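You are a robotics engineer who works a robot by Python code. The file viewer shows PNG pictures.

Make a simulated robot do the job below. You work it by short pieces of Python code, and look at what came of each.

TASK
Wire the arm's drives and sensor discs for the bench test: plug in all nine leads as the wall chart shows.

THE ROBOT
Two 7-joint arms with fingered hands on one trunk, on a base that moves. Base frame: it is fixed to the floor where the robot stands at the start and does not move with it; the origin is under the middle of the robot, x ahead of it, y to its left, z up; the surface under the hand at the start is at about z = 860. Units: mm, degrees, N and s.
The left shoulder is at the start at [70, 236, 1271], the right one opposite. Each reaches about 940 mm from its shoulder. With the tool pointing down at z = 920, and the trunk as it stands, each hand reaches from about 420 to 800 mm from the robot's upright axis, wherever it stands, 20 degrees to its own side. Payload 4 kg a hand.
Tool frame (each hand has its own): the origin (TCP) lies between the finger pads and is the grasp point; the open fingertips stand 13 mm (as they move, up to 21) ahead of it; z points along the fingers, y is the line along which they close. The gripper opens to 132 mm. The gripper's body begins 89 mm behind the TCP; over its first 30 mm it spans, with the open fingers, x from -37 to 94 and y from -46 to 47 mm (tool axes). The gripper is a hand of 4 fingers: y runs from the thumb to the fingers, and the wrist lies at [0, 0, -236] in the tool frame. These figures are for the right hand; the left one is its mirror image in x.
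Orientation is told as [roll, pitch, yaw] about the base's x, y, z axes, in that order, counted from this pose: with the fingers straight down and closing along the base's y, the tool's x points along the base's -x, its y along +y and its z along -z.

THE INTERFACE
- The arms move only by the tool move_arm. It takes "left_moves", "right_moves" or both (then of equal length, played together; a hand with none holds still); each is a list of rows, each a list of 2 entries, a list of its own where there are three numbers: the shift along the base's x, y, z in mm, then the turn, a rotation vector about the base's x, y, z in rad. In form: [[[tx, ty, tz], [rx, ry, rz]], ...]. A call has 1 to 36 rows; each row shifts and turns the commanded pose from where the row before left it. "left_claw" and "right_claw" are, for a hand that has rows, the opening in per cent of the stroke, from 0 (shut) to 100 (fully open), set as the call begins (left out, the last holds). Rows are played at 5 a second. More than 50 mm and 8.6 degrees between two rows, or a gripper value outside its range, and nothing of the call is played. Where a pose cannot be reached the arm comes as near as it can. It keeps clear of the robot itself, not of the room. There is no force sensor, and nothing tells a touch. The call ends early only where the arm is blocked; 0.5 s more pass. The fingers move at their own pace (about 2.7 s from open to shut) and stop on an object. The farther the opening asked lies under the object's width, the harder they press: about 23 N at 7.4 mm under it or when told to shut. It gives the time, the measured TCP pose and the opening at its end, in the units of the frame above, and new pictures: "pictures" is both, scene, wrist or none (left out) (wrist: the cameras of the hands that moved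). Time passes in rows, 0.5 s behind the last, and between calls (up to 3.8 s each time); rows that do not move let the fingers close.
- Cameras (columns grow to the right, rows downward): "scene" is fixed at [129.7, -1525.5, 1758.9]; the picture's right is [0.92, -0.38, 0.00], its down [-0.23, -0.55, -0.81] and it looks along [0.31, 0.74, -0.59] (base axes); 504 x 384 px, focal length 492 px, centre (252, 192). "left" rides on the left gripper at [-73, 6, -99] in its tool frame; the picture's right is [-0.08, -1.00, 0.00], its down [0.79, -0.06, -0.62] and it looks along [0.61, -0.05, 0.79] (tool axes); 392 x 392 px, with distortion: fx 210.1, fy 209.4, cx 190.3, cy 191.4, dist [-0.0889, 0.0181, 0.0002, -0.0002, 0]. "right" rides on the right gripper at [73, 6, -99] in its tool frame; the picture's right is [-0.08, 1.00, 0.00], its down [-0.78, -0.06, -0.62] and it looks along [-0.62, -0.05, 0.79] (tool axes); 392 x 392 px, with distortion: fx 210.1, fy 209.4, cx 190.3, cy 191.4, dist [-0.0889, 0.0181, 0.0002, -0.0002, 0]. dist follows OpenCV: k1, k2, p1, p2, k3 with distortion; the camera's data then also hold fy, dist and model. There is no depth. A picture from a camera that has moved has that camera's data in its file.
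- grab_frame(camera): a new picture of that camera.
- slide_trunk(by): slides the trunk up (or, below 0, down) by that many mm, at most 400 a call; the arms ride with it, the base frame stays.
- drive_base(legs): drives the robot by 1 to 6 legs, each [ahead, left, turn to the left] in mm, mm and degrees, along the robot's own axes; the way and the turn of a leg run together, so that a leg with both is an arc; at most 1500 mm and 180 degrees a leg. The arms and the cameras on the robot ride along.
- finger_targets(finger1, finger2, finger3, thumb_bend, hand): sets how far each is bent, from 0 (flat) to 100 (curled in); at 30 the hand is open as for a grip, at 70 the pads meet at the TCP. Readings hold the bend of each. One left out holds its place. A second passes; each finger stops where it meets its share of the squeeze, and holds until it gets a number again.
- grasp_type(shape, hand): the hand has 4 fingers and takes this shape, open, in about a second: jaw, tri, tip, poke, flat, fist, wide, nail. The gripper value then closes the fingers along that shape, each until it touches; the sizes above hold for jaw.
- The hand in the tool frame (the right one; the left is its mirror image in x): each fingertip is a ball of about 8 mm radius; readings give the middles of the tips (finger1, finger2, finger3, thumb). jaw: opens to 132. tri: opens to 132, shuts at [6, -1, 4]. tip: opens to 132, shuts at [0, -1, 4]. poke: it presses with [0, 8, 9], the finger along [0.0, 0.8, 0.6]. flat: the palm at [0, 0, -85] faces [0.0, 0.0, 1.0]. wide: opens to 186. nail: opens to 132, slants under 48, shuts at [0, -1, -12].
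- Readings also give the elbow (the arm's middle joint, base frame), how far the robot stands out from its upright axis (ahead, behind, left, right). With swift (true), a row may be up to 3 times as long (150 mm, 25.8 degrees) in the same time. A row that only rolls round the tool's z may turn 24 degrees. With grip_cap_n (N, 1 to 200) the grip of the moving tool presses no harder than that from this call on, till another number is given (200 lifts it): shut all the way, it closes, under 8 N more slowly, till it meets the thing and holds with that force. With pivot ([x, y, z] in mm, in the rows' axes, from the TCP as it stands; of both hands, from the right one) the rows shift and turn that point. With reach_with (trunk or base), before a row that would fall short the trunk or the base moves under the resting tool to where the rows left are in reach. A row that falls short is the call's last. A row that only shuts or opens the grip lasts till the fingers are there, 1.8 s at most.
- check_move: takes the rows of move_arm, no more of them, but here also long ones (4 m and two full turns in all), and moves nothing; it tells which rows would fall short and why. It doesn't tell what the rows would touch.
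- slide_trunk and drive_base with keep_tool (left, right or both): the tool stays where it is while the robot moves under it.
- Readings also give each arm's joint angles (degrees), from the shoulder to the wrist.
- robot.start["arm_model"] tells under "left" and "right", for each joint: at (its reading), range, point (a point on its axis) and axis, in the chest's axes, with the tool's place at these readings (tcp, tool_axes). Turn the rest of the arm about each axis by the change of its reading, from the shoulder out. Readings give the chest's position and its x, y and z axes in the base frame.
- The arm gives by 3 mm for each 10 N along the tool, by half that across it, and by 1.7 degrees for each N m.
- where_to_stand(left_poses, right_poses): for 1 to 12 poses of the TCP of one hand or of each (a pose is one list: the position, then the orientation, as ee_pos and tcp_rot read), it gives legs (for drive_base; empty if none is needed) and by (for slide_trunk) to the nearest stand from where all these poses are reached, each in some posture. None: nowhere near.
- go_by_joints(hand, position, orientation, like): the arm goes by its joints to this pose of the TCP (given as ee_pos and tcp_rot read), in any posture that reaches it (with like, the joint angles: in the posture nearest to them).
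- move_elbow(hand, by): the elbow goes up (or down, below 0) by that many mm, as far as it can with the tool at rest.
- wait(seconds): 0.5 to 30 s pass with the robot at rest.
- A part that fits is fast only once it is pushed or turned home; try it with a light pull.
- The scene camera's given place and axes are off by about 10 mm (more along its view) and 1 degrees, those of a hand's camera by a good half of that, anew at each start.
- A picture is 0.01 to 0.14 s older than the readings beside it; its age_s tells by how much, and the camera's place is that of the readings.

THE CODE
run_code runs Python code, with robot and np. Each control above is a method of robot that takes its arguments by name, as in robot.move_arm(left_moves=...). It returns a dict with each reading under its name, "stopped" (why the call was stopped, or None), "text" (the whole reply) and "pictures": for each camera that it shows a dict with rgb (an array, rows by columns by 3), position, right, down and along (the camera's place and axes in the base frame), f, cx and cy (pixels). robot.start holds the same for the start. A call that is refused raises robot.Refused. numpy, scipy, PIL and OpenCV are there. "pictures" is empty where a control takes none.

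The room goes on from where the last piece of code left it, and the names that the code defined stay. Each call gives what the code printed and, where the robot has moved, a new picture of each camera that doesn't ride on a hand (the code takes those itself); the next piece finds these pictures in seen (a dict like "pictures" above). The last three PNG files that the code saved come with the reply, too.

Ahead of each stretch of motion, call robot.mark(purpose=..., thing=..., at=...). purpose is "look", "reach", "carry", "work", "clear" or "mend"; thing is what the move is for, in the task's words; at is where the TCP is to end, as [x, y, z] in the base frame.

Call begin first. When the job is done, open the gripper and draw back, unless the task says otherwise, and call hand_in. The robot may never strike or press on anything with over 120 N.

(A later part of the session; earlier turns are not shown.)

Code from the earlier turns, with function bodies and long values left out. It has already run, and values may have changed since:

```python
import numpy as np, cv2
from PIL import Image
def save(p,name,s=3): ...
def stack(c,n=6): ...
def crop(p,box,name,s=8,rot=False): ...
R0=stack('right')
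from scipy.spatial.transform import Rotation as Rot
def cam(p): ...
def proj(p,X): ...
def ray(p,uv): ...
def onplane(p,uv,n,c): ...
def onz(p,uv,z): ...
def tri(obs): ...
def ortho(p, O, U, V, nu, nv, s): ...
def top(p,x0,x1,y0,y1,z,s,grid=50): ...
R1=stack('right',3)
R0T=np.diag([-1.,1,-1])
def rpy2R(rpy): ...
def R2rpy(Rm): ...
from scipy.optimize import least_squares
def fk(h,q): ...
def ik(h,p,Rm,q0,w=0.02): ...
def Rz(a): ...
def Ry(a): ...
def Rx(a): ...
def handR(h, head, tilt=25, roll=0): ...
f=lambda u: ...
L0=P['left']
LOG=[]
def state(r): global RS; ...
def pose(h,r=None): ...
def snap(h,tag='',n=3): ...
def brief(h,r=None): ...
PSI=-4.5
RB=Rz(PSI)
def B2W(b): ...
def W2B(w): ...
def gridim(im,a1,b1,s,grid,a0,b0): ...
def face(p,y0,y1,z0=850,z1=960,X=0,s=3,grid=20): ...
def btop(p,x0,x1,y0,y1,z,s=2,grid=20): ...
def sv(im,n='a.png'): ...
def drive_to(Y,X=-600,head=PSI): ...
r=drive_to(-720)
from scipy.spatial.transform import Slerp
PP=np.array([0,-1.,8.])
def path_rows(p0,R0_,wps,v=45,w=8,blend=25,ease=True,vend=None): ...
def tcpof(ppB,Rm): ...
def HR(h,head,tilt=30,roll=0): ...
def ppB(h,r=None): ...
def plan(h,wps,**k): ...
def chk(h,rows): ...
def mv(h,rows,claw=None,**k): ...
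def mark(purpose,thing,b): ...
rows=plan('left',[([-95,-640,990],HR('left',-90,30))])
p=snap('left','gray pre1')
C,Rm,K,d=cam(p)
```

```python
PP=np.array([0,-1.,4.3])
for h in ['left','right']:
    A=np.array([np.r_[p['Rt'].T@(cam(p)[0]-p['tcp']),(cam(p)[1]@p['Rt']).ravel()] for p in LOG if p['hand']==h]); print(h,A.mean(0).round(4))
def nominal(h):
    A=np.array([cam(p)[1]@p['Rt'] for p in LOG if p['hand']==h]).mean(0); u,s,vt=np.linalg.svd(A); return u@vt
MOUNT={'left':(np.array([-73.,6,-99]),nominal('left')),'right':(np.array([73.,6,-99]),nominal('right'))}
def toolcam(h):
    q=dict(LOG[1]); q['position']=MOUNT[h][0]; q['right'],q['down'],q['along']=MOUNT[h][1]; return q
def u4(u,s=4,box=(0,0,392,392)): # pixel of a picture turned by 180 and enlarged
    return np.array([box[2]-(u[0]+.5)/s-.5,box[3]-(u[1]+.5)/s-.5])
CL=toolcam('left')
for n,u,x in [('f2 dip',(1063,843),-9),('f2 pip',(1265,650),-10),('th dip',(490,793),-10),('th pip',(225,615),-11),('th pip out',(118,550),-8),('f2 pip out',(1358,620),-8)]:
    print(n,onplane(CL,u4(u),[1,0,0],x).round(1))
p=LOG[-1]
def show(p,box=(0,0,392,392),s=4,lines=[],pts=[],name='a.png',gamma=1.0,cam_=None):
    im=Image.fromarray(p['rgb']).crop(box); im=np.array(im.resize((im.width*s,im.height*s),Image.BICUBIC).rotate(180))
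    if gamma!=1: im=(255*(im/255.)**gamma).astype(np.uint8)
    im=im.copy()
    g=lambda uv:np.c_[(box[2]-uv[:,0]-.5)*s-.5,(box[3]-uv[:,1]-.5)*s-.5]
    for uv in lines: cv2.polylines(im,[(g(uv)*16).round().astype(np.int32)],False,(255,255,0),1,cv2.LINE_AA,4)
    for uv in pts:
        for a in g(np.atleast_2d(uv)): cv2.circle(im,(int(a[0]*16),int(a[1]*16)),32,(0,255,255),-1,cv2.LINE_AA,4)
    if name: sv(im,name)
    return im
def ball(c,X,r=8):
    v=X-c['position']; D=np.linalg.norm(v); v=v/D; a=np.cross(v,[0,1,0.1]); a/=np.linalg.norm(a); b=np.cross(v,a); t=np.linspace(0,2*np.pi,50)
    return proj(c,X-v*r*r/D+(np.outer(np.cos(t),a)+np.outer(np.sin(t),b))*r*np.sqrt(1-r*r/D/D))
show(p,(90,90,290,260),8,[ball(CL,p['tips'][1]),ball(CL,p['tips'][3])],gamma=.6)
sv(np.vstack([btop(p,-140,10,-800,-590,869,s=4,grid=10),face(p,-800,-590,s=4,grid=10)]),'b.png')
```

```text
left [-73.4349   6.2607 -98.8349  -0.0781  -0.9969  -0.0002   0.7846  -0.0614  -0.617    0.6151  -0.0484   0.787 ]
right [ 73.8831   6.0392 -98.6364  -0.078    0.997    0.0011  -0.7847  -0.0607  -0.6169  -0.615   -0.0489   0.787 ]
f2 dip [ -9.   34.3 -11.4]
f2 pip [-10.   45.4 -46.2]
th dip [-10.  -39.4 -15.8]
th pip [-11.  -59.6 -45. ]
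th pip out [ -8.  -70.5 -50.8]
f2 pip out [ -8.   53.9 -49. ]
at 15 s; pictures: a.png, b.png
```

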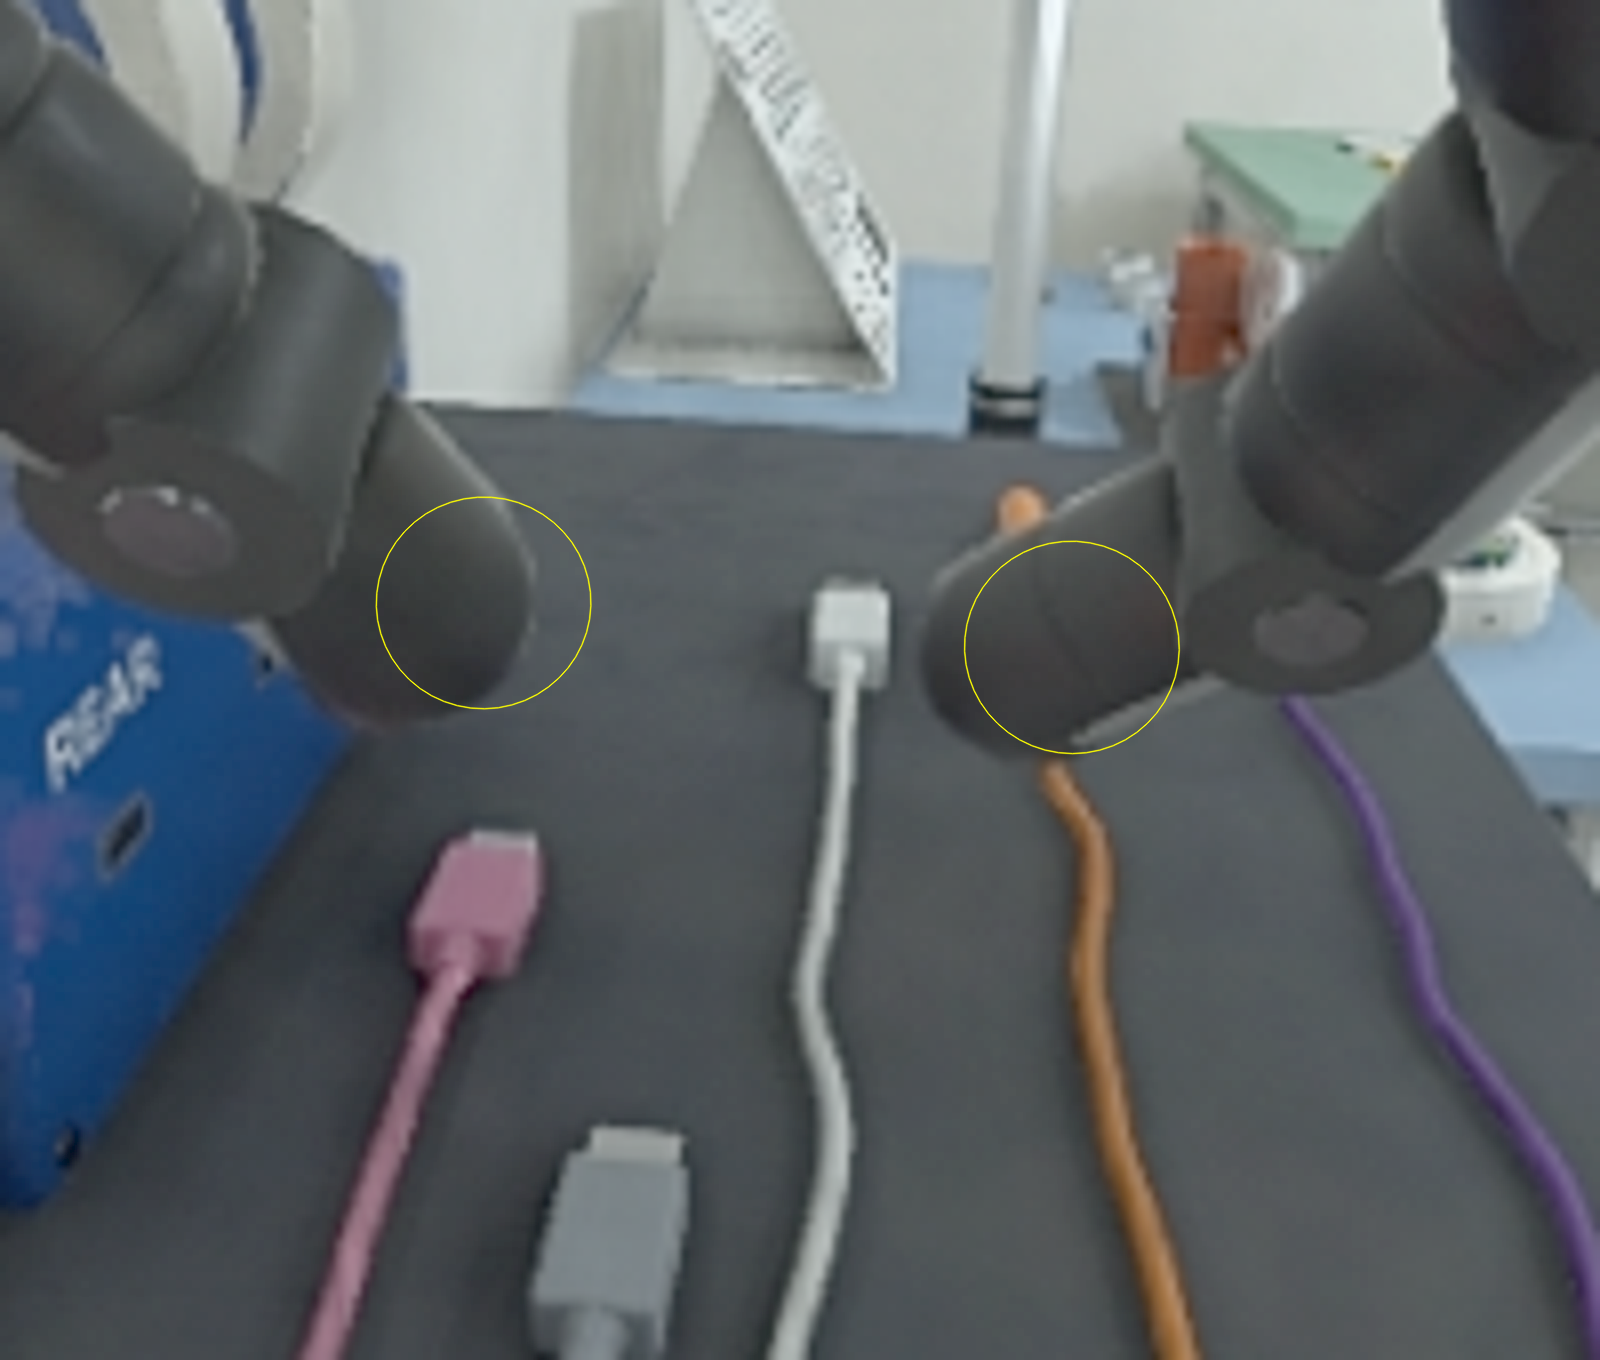

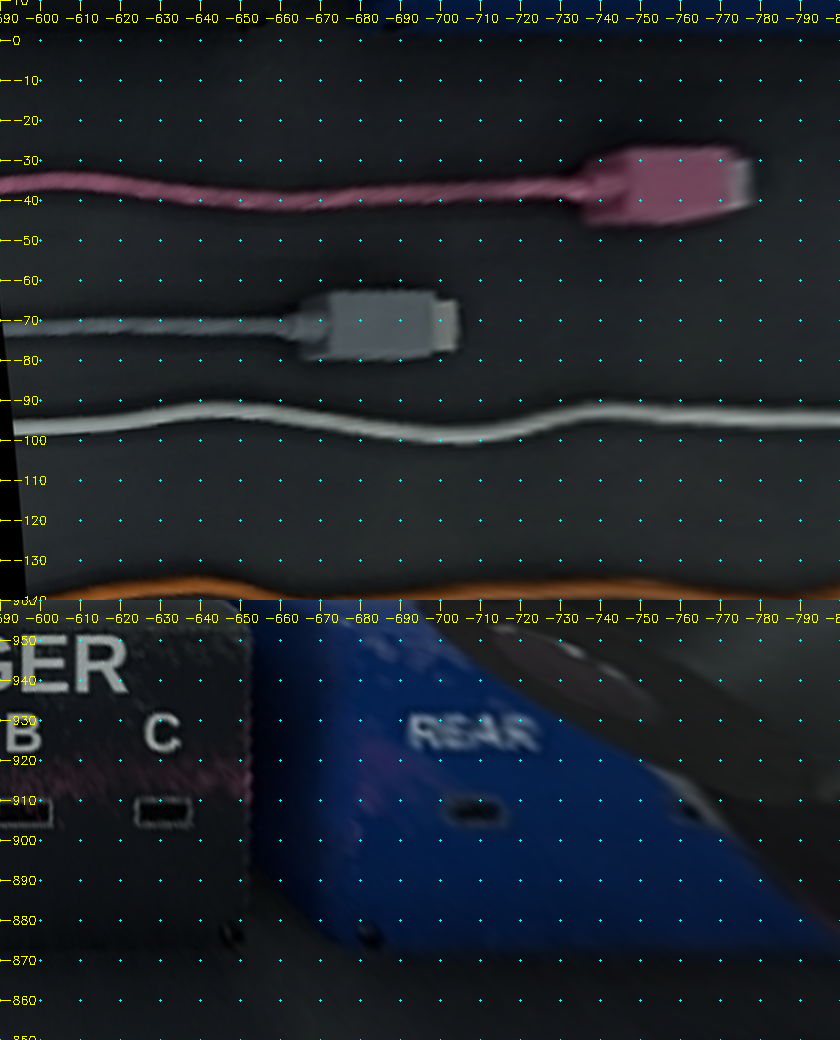

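```python
def tiles(items,s=12,hw=14,cols=5,name='a.png',gamma=.65):
    # items: (picture, uv guess, label); tiles turned by 180; offsets read in tile pixels
    T=[]
    for p,uv,lab in items:
        n=2*hw*s; i,j=np.meshgrid(np.arange(n),np.arange(n))
        im=cv2.remap(p['rgb'],(uv[0]-(i-n/2)/s).astype(np.float32),(uv[1]-(j-n/2)/s).astype(np.float32),cv2.INTER_CUBIC)
        im=(255*(im/255.)**gamma).astype(np.uint8)
        c=n//2; cv2.drawMarker(im,(c,c),(255,255,0),cv2.MARKER_CROSS,9,1); cv2.putText(im,lab,(3,14),0,.5,(255,255,0),1); im[0]=255; im[:,0]=255
        T.append(im)
    while len(T)%cols: T.append(T[0]*0)
    sv(np.vstack([np.hstack(T[k:k+cols]) for k in range(0,len(T),cols)]),name)
pl=LOG[-1]
pr,Rr_=pose('right'); tipsW=pr+np.array(RS['right_fingertips'])@Rr_.T
it=[(pl,proj(pl,tipsW[k])[0],'rt%d'%k) for k in range(3)]
tiles(it,s=16,hw=14,cols=3)
CR=toolcam('right'); pw=LOG[4]
a=show(pw,(40,140,130,220),9,[ball(CR,pw['tips'][3])],name=None,gamma=.6); b=show(pw,(270,135,360,215),9,[ball(CR,pw['tips'][1])],name=None,gamma=.6)
c=show(L0,(280,150,370,230),9,[ball(CL,L0['tips'][3])],name=None,gamma=.6); d_=show(L0,(20,110,110,190),9,[ball(CL,L0['tips'][k]) for k in range(3)],name=None,gamma=.6)
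sv(np.vstack([np.hstack([a,b]),np.hstack([c,d_])]),'b.png')
```

```text
at 15 s; pictures: a.png, b.png
```

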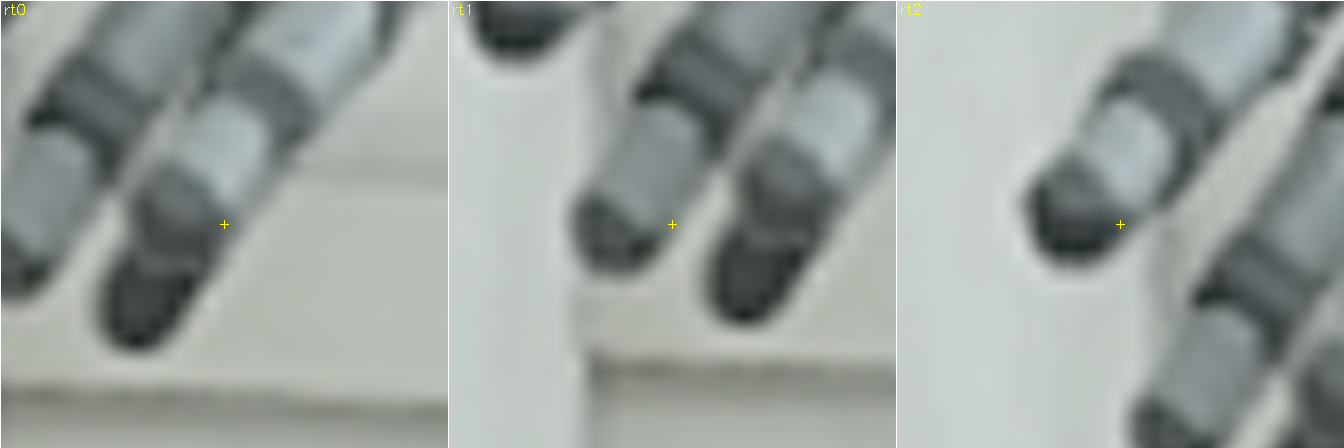

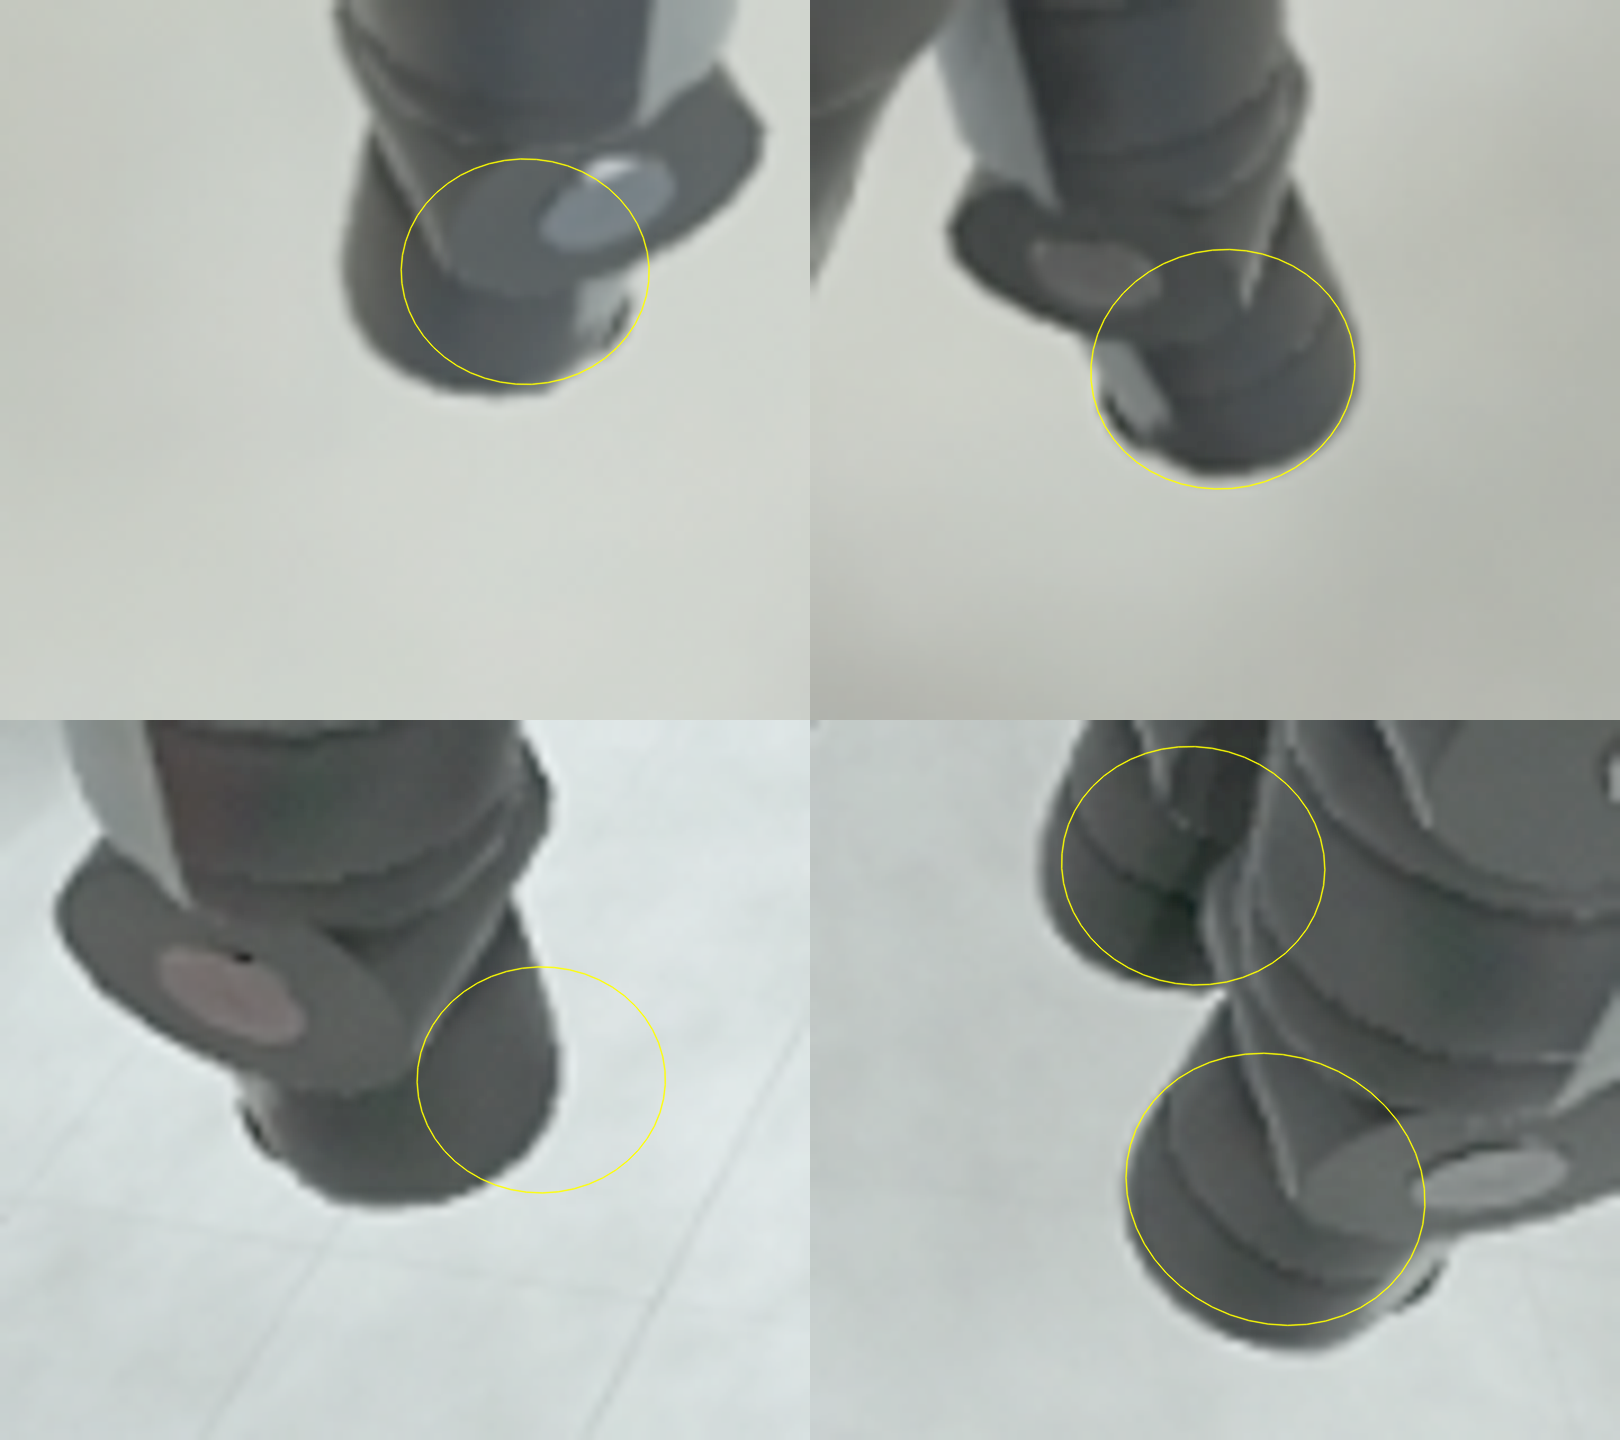

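```python
from scipy.ndimage import map_coordinates, gaussian_filter1d
def samp(p,uv):
    im=p['rgb'].astype(float); return np.stack([map_coordinates(im[...,c],[uv[...,1],uv[...,0]],order=3,mode='nearest') for c in range(3)],-1)
def edges(p,uv,nrm,rng=2.5):
    t=np.arange(-rng-.6,rng+.61,.1); S=samp(p,uv[:,None,:]+t[None,:,None]*nrm[:,None,:])
    g=np.linalg.norm(gaussian_filter1d(S,3,axis=1,order=1),axis=2)*10; g[:,:6]=0; g[:,-6:]=0
    k=g.argmax(1); return uv+t[k][:,None]*nrm,g.max(1),t[k]
def balledge(p,c,r,a0,a1,n=12,rng=2.5):  # angles as seen in the turned picture, clockwise from right
    a=np.radians(np.linspace(a0,a1,n)); d=-np.c_[np.cos(a),np.sin(a)]
    return edges(p,np.array(c)+r*d,d,rng)[0]
BALLS=[]
def addball(p,k,c,r,a0,a1): e=balledge(p,c,r,a0,a1); BALLS.append((p['i'],k,e)); return e
e1=addball(pl,3,u4((400,597),8,(90,90,290,260)),16.2,-25,125); e2=addball(pl,1,u4((1030,650),8,(90,90,290,260)),13.6,95,235)
e3=addball(pw,3,u4((492,258),9,(40,140,130,220)),16,70,190); e4=addball(pw,1,u4((1228-810,355),9,(270,135,360,215)),14,-15,110)
e5=addball(L0,3,u4((398,1062-720),9,(280,150,370,230)),17,-10,110)
e6=addball(L0,0,u4((1280-810,1200-720),9,(20,110,110,190)),17.3,75,200); e7=addball(L0,1,u4((1175-810,868-720),9,(20,110,110,190)),14.6,85,195)
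e8=addball(R0,0,f((975,425)),17,70,195)
show(pl,(120,140,260,200),10,pts=[e1,e2],gamma=.6)
SOCK0={'SUP_B':-145,'SUP_C':-182,'EL_P':-251,'EL_OUT':-288,'EL_IN':-325,'WR_P':-388,'WR_OUT':-425,'WR_IN':-461,'NET':-531,'A':-567,'B':-604,'C':-640,'REAR':-720,'MID':-780,'FRONT':-840}
def darkc(p,Y,Z,X=0,w=12,h=7,rng=6):
    # middle of a dark socket, by a template in the rectified face
    s=5; m=rng+12; im=ortho(p,B2W([X,Y+m,Z+m]),-RB[:,1],[0,0,-1],2*m,2*m,s).astype(np.float32).max(2)
    T=np.ones((int((h+5)*s)//2*2+1,int((w+5)*s)//2*2+1),np.float32); cy,cx=T.shape[0]//2,T.shape[1]//2
    T[cy-int(h*s/2):cy+int(h*s/2)+1,cx-int(w*s/2):cx+int(w*s/2)+1]=0; T=cv2.GaussianBlur(T,(0,0),3)
    c=cv2.matchTemplate(im,T,cv2.TM_CCOEFF_NORMED); yy,xx=np.mgrid[:c.shape[0],:c.shape[1]]
    c[(abs(xx+cx-m*s)>rng*s)|(abs(yy+cy-m*s)>rng*s)]=-1
    j,i=np.unravel_index(c.argmax(),c.shape); b=np.array([X,Y+m-(i+cx)/s,Z+m-(j+cy)/s])
    return proj(p,B2W(b))[0],b,c.max()
def ssize(n): return (5,5) if (n.startswith('SUP') or n.endswith('_P')) else ((12,8.5) if n in('NET',) or n.endswith(('IN','OUT')) else (12,5))
OBS=[]; it=[]
for p,names in [(R0,['EL_IN','WR_P','WR_OUT','WR_IN','NET','REAR']),(R1,['EL_OUT','EL_IN','WR_P','WR_OUT','WR_IN','NET','REAR']),(LOG[3],list(SOCK0))]:
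    for n in names:
        uv,b,c=darkc(p,SOCK0[n],896,0,*ssize(n),rng=3); OBS.append((p['i'],n,uv,.2)); it.append((p,uv,n))
for n,Y in [('B',-596),('C',-630.5),('REAR',-709)]:
    uv,b,c=darkc(pl,Y,907,0,12,5,3); OBS.append((pl['i'],n,uv,.2)); it.append((pl,uv,n))
tiles(it,s=8,hw=12,cols=8,name='b.png')
```

```text
at 15 s; pictures: a.png, b.png
```

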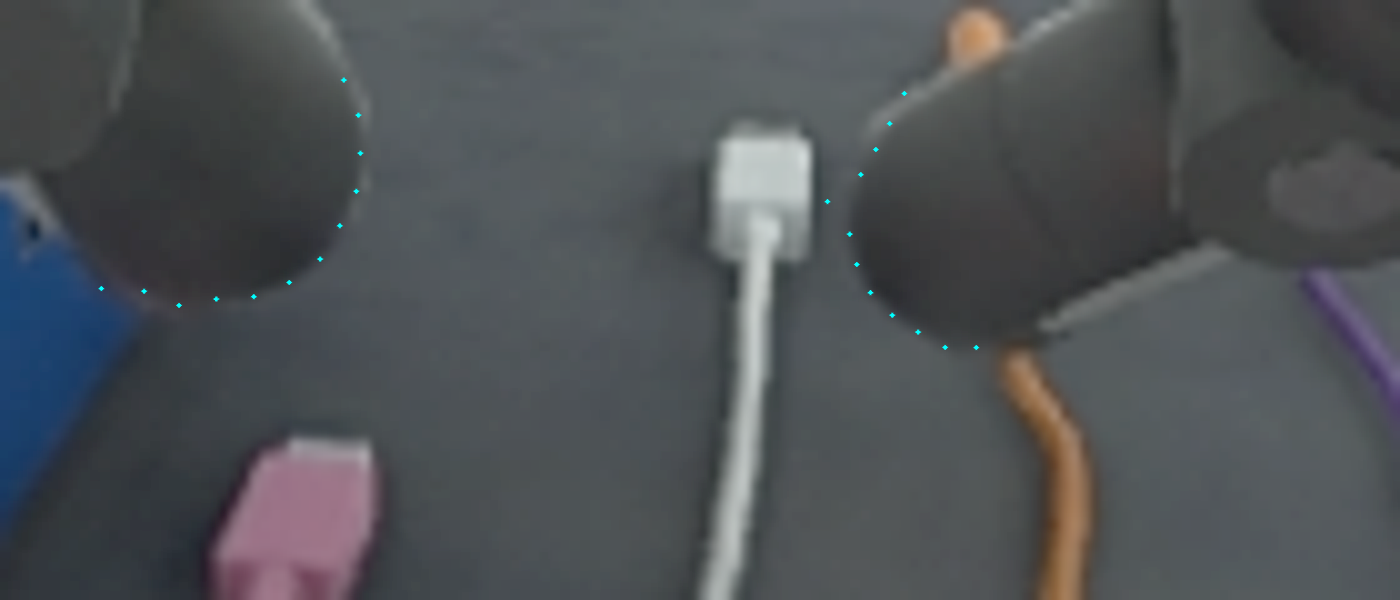

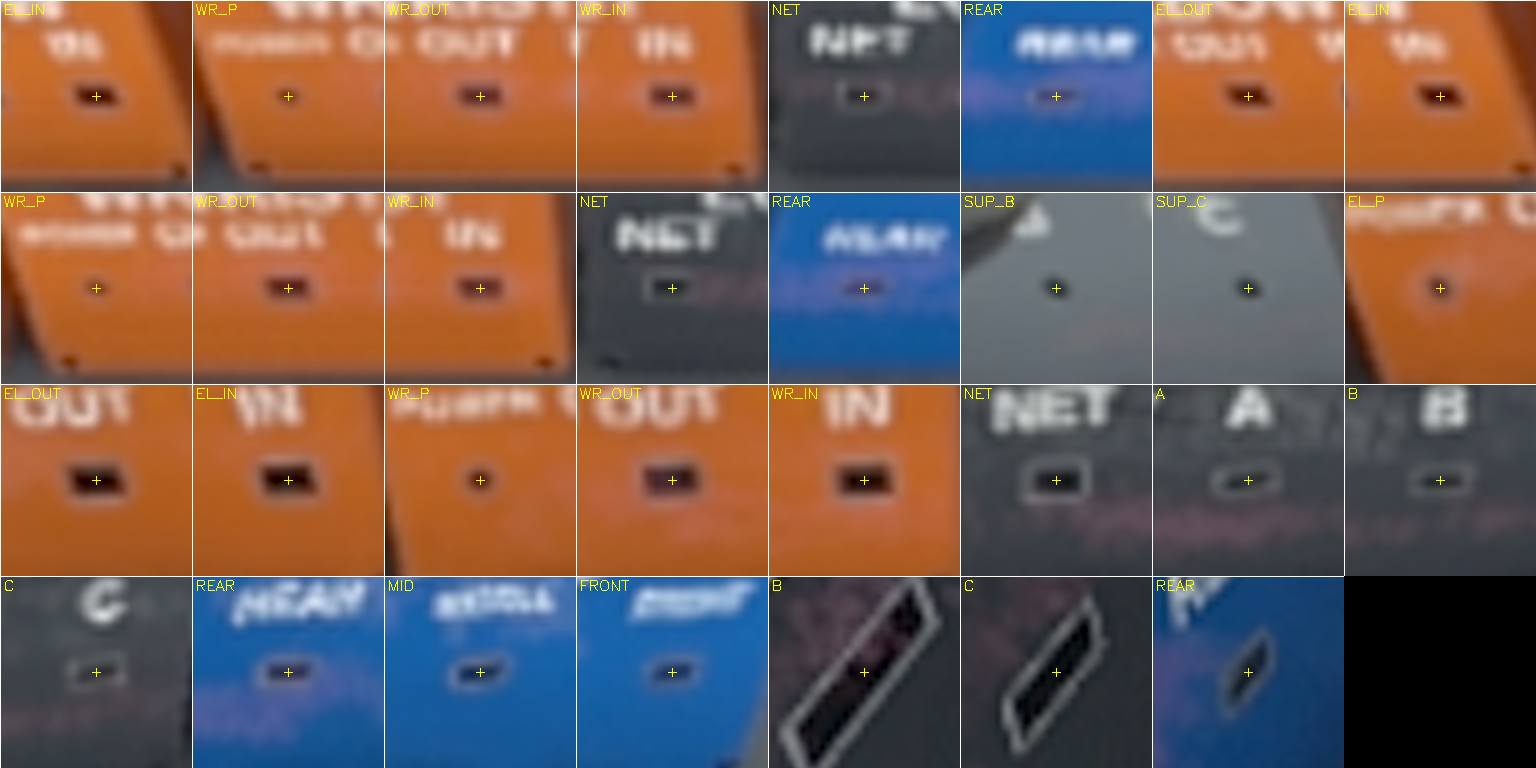

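```python
FIX=[]
for k,o in enumerate([(-3.2,-1.0),(-3.6,.5),(-2.9,-.25)]): FIX.append((pl['i'],tipsW[k],proj(pl,tipsW[k])[0]-np.array(o),.5))
RT={0:8.,1:8.,2:8.,3:9.3}
CAL={h:np.zeros(6) for h in ('left','right')}
def mountof(h,c=None):
    c=CAL[h] if c is None else c
    return MOUNT[h][0]+c[:3], MOUNT[h][1]@Rot.from_rotvec(np.radians(c[3:])).as_matrix().T
def handpose(p):  # tool pose from the picture's own camera data
    C,Rm,_,_=cam(p); t,M=MOUNT[p['hand']]; Rt=Rm.T@M; return C-Rt@t,Rt
def mk(p,C,Rm):
    q=dict(p); q['position']=C; q['right'],q['down'],q['along']=Rm; return q
def corr(p,c=None,e=None):
    tp,Rt=handpose(p)
    if e is not None: tp=tp+e[:3]; Rt=Rot.from_rotvec(np.radians(e[3:])).as_matrix()@Rt
    t,M=mountof(p['hand'],c); return mk(p,tp+Rt@t,M@Rt.T)
def tcam(p,c=None):
    t,M=mountof(p['hand'],c); return mk(p,t,M)
def norm_rays(p,uv):
    C,Rm,K,d=cam(p); n=cv2.undistortPointsIter(np.array(uv,float).reshape(-1,1,2),K,d,None,None,(3,50,1e-9))[:,0]
    v=np.c_[n,np.ones(len(n))]; return v/np.linalg.norm(v,axis=1)[:,None]
UNIT={'SH':['SH_P','SH_OUT','SH_IN'],'SUP':['SUP_A','SUP_B','SUP_C'],'EL':['EL_P','EL_OUT','EL_IN'],'WR':['WR_P','WR_OUT','WR_IN'],'LG':['NET','A','B','C'],'DS':['REAR','MID','FRONT']}
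SOCK={n:np.array([0,y,896.]) for n,y in SOCK0.items()}
PTS={}; PE={}
def BA(sp=.5,sr=.08,verbose=True):
    pics=sorted({o[0] for o in OBS}|{o[0] for o in FIX}); names=sorted({o[1] for o in OBS if o[1] in SOCK}); free=sorted({o[1] for o in OBS if o[1] in PTS})
    br=[norm_rays(LOG[i],e) for i,k,e in BALLS]
    x0=np.r_[CAL['left'],CAL['right'],0,0,896,np.concatenate([SOCK[n] for n in names]),np.concatenate([PTS[n] for n in free]) if free else [],np.zeros(6*len(pics)),np.zeros(3*len(BALLS))]
    def un(x):
        c={'left':x[:6],'right':x[6:12]}; pl_=x[12:15]; k=15; S={}
        for n in names+free: S[n]=x[k:k+3]; k+=3
        E={}
        for i in pics: E[i]=x[k:k+6]; k+=6
        return c,pl_,S,E,x[k:].reshape(-1,3)
    by={i:[o for o in OBS if o[0]==i] for i in pics}
    def res(x,det=False):
        c,pl_,S,E,T=un(x); r=[]; D={}
        for h in c: r+=[c[h][:3]/5,c[h][3:]/.6]
        for n in names: r.append([(S[n][0]-pl_[0]-pl_[1]*(S[n][1]+500)/1000)/.15,(S[n][2]-pl_[2])/.1])
        for i in pics:
            q=corr(LOG[i],c[LOG[i]['hand']],E[i]); r+=[E[i][:3]/sp,E[i][3:]/sr]
            if by[i]:
                d=proj(q,B2W([S[o[1]] for o in by[i]]))-np.array([o[2] for o in by[i]]); r.append((d/np.array([o[3] for o in by[i]])[:,None]).ravel()); D[i]=d
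            for o in FIX:
                if o[0]==i: r.append((proj(q,o[1])[0]-o[2])/o[3])
        for (i,k,e),v,t in zip(BALLS,br,T):
            tt,M=mountof(LOG[i]['hand'],c[LOG[i]['hand']]); X=M@(LOG[i]['tips'][k]+t-tt); Dn=np.linalg.norm(X)
            d=(np.arccos(v@X/Dn)-np.arcsin(RT[k]/Dn))*Dn; r+=[d/.35,t/.45]
        return D if det else np.concatenate([np.ravel(a) for a in r])
    s=least_squares(res,x0,loss='soft_l1',f_scale=2,max_nfev=30); c,pl_,S,E,T=un(s.x)
    sd=np.sqrt(np.diag(np.linalg.inv(s.jac.T@s.jac)))
    for h in c: CAL[h]=c[h].copy()
    for n in names: SOCK[n]=S[n].copy()
    for n in free: PTS[n]=S[n].copy()
    PE.update(E)
    if verbose:
        print('cost',round(s.cost,1),len(s.fun)); print('left',CAL['left'].round(2),sd[:6].round(2)); print('right',CAL['right'].round(2),sd[6:12].round(2)); print('plane',pl_.round(2),sd[12:15].round(2))
        print({n:S[n].round(1).tolist() for n in S}); D=res(s.x,True)
        for i in pics: print(i,LOG[i]['hand'],E[i].round(2),'rms',np.sqrt((D[i]**2).mean()).round(2) if i in D else '', 'tcp read-cam',(LOG[i]['tcp']-handpose(LOG[i])[0]).round(1))
        print('tips',T.round(1).tolist())
BA()
```

```text
cost 42.6 254
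left [ 3.52  3.17  6.74 -0.47  0.49  0.26] [0.39 0.64 0.54 0.27 0.15 0.12]
right [ 2.34 -0.6  -1.06  0.19 -0.4   0.18] [0.5  0.68 0.63 0.16 0.16 0.13]
plane [ -2.65  -0.66 900.55] [1.25 3.38 1.13]
{'A': [-2.6, -570.0, 900.6], 'B': [-2.5, -605.7, 900.6], 'C': [-2.5, -641.6, 900.6], 'EL_IN': [-2.8, -328.6, 900.5], 'EL_OUT': [-2.8, -292.4, 900.6], 'EL_P': [-2.8, -256.1, 900.5], 'FRONT': [-2.4, -841.3, 900.5], 'MID': [-2.5, -781.9, 900.5], 'NET': [-2.6, -534.1, 900.6], 'REAR': [-2.5, -722.4, 900.6], 'SUP_B': [-2.9, -151.0, 900.6], 'SUP_C': [-2.8, -187.4, 900.6], 'WR_IN': [-2.7, -463.8, 900.6], 'WR_OUT': [-2.7, -427.8, 900.5], 'WR_P': [-2.7, -391.7, 900.5]}
0 right [-0.08  0.01 -0.07  0.    0.02 -0.  ] rms 0.08 tcp read-cam [-0.1  0.4  0.8]
2 right [-0.26 -0.05  0.05 -0.01  0.02 -0.  ] rms 0.05 tcp read-cam [-0.1  0.5  0.7]
3 right [ 0.43 -0.01  0.13  0.01 -0.05  0.01] rms 0.07 tcp read-cam [ 2.6 -0.9 -0.1]
6 left [-0.05  0.06 -0.1  -0.    0.01  0.01] rms 0.02 tcp read-cam [-1.5 -0.7  0. ]
tips [[0.1, -0.2, -0.1], [-0.3, 0.6, 0.2], [-0.0, 0.4, 0.2], [-0.2, -0.6, 0.2], [-0.1, -0.2, -0.1], [0.1, 0.3, -0.2], [0.1, -0.5, 0.2], [0.1, 0.1, -0.2]]
at 15 s; pictures: none, as the robot has not moved
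```

```python
def cc(p): return corr(p,e=PE.get(p['i']))
def gam(im,g=.65): return (255*(im/255.)**g).astype(np.uint8)
sv(gam(np.vstack([btop(cc(q),-120,-20,-800,-640,870,s=6,grid=10) for q in (pl,LOG[3])])))
sv(gam(np.vstack([face(cc(q),-880,-560,845,920,X=-2.6,s=5,grid=10) for q in (pl,LOG[3],R1)])),'b.png')
```

```text
at 15 s; pictures: a.png, b.png
```

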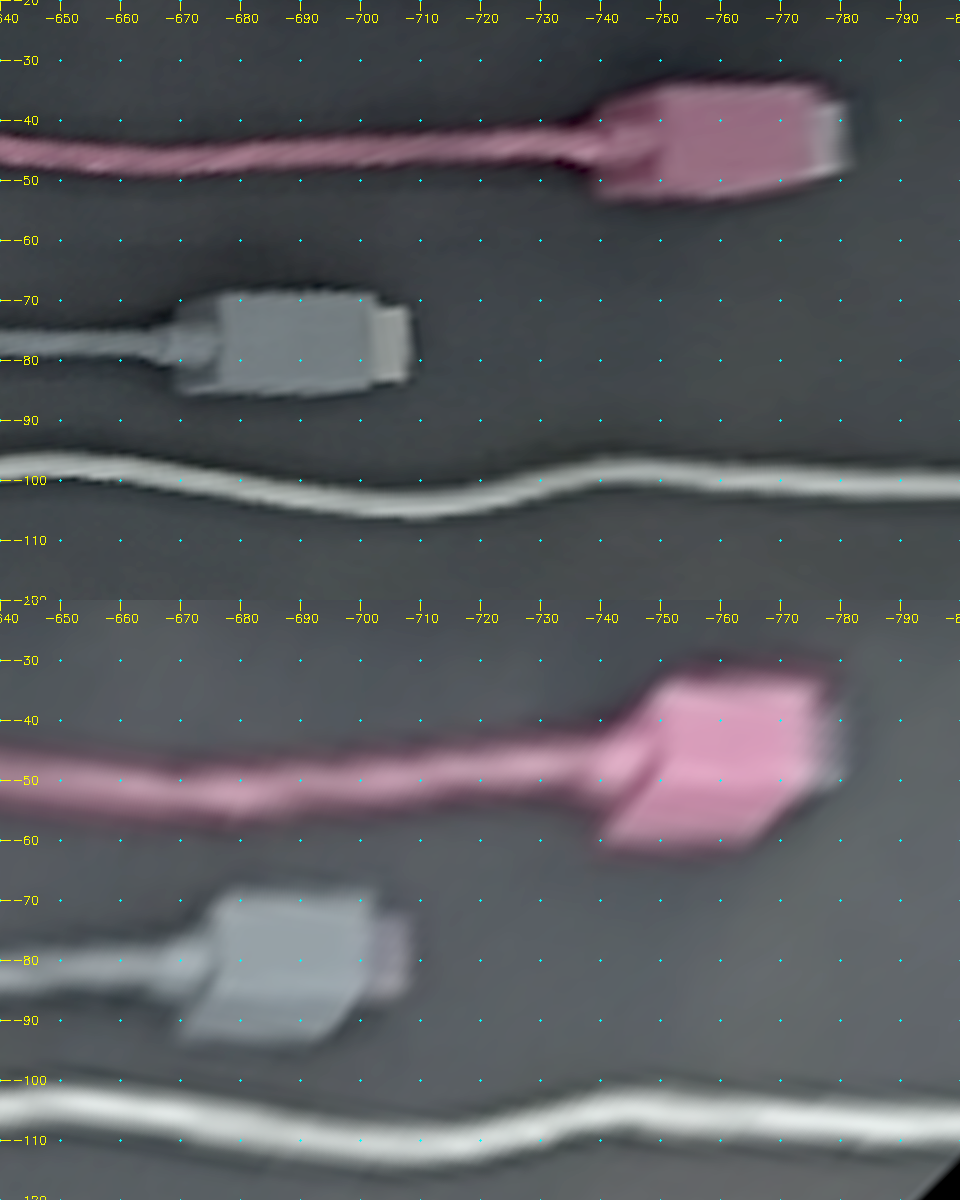

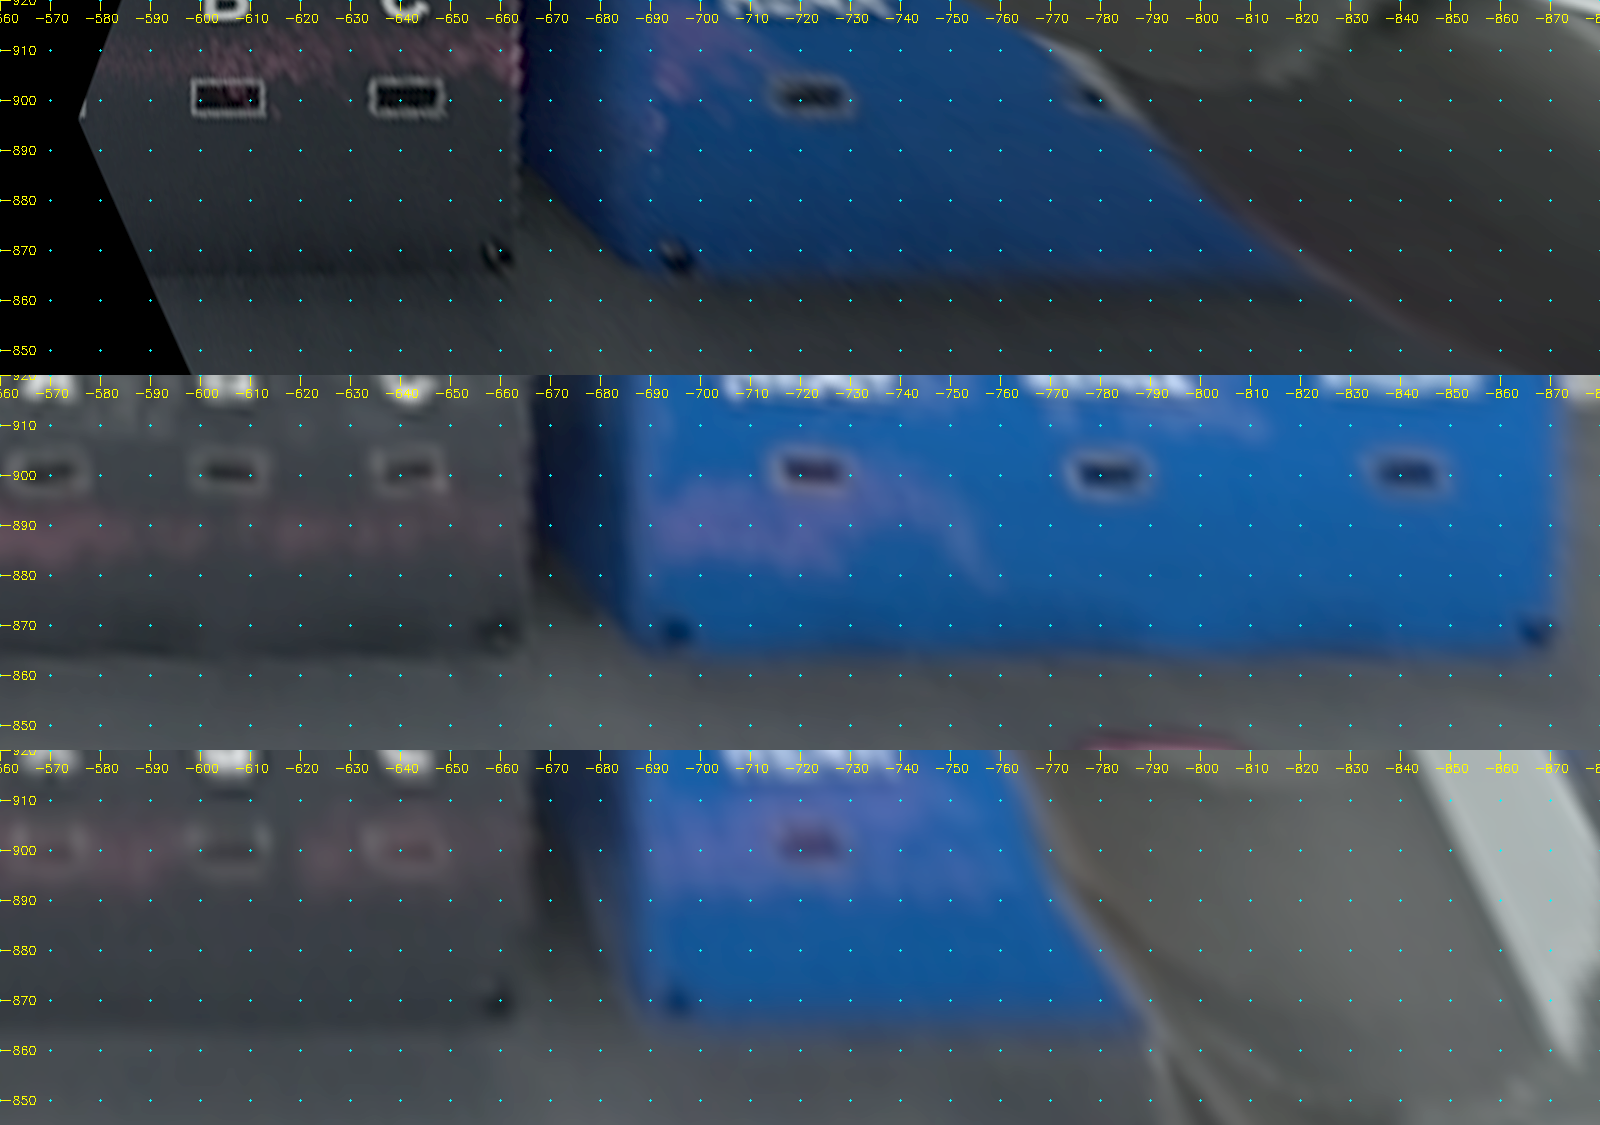

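```python
def look(h,tag='',n=3):
    p=snap(h,tag,n); HP[h]=handpose(p); print('  pic',p['i'],'pp(cam)',W2B(HP[h][0]+HP[h][1]@PP).round(2),'ang',angs(h,HP[h][1]).round(2)); return p
def angs(h,Rm):  # heading, tilt, roll in the bench frame
    M=RB.T@Rm@(R0T if h=='right' else Rz(180)@R0T).T
    a=Rot.from_matrix(M).as_euler('ZXY',degrees=True); return np.array([a[0],-a[2],a[1]])
HP={'left':handpose(pl),'right':handpose(LOG[4])}
def plan(h,wps,**k):
    return path_rows(*HP[h],[(tcpof(a,b),b) for a,b in wps],**k)
print(W2B(HP['left'][0]+HP['left'][1]@PP),angs('left',HP['left'][1]))
mv('left',plan('left',[([-76.5,-683,890],HR('left',-90,30))]),claw=17.5)
p=look('left','gray pre2')
show(p,(90,60,290,260),7,gamma=.6)
sv(gam(btop(cc(p),-120,-20,-800,-640,870,s=6,grid=10)),'b.png')
```

```text
[ -91.48890179 -637.62750153  978.65626518] [-89.75125836  29.92819967  -0.32971539]
left None t 16.6 [664.0, -670.6, 893.6] [0.0, 29.9, 85.7] w 21.8 [5.0, 63.0, 5.0, 63.0] [[-23.3, 96.9, -7.8], [0.2, 19.3, 4.5], [22.4, 97.3, -8.3], [-0.5, -22.4, 4.9]] [87.3, 33.2, -105.0, 98.8, -46.6, 7.7, -24.1]
  pp [ -77.  -681.   889.9]
  pic 7 pp(cam) [ -76.28 -682.36  889.53] ang [-89.84  29.99   0.14]
at 17 s; pictures: scene, a.png, b.png
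```

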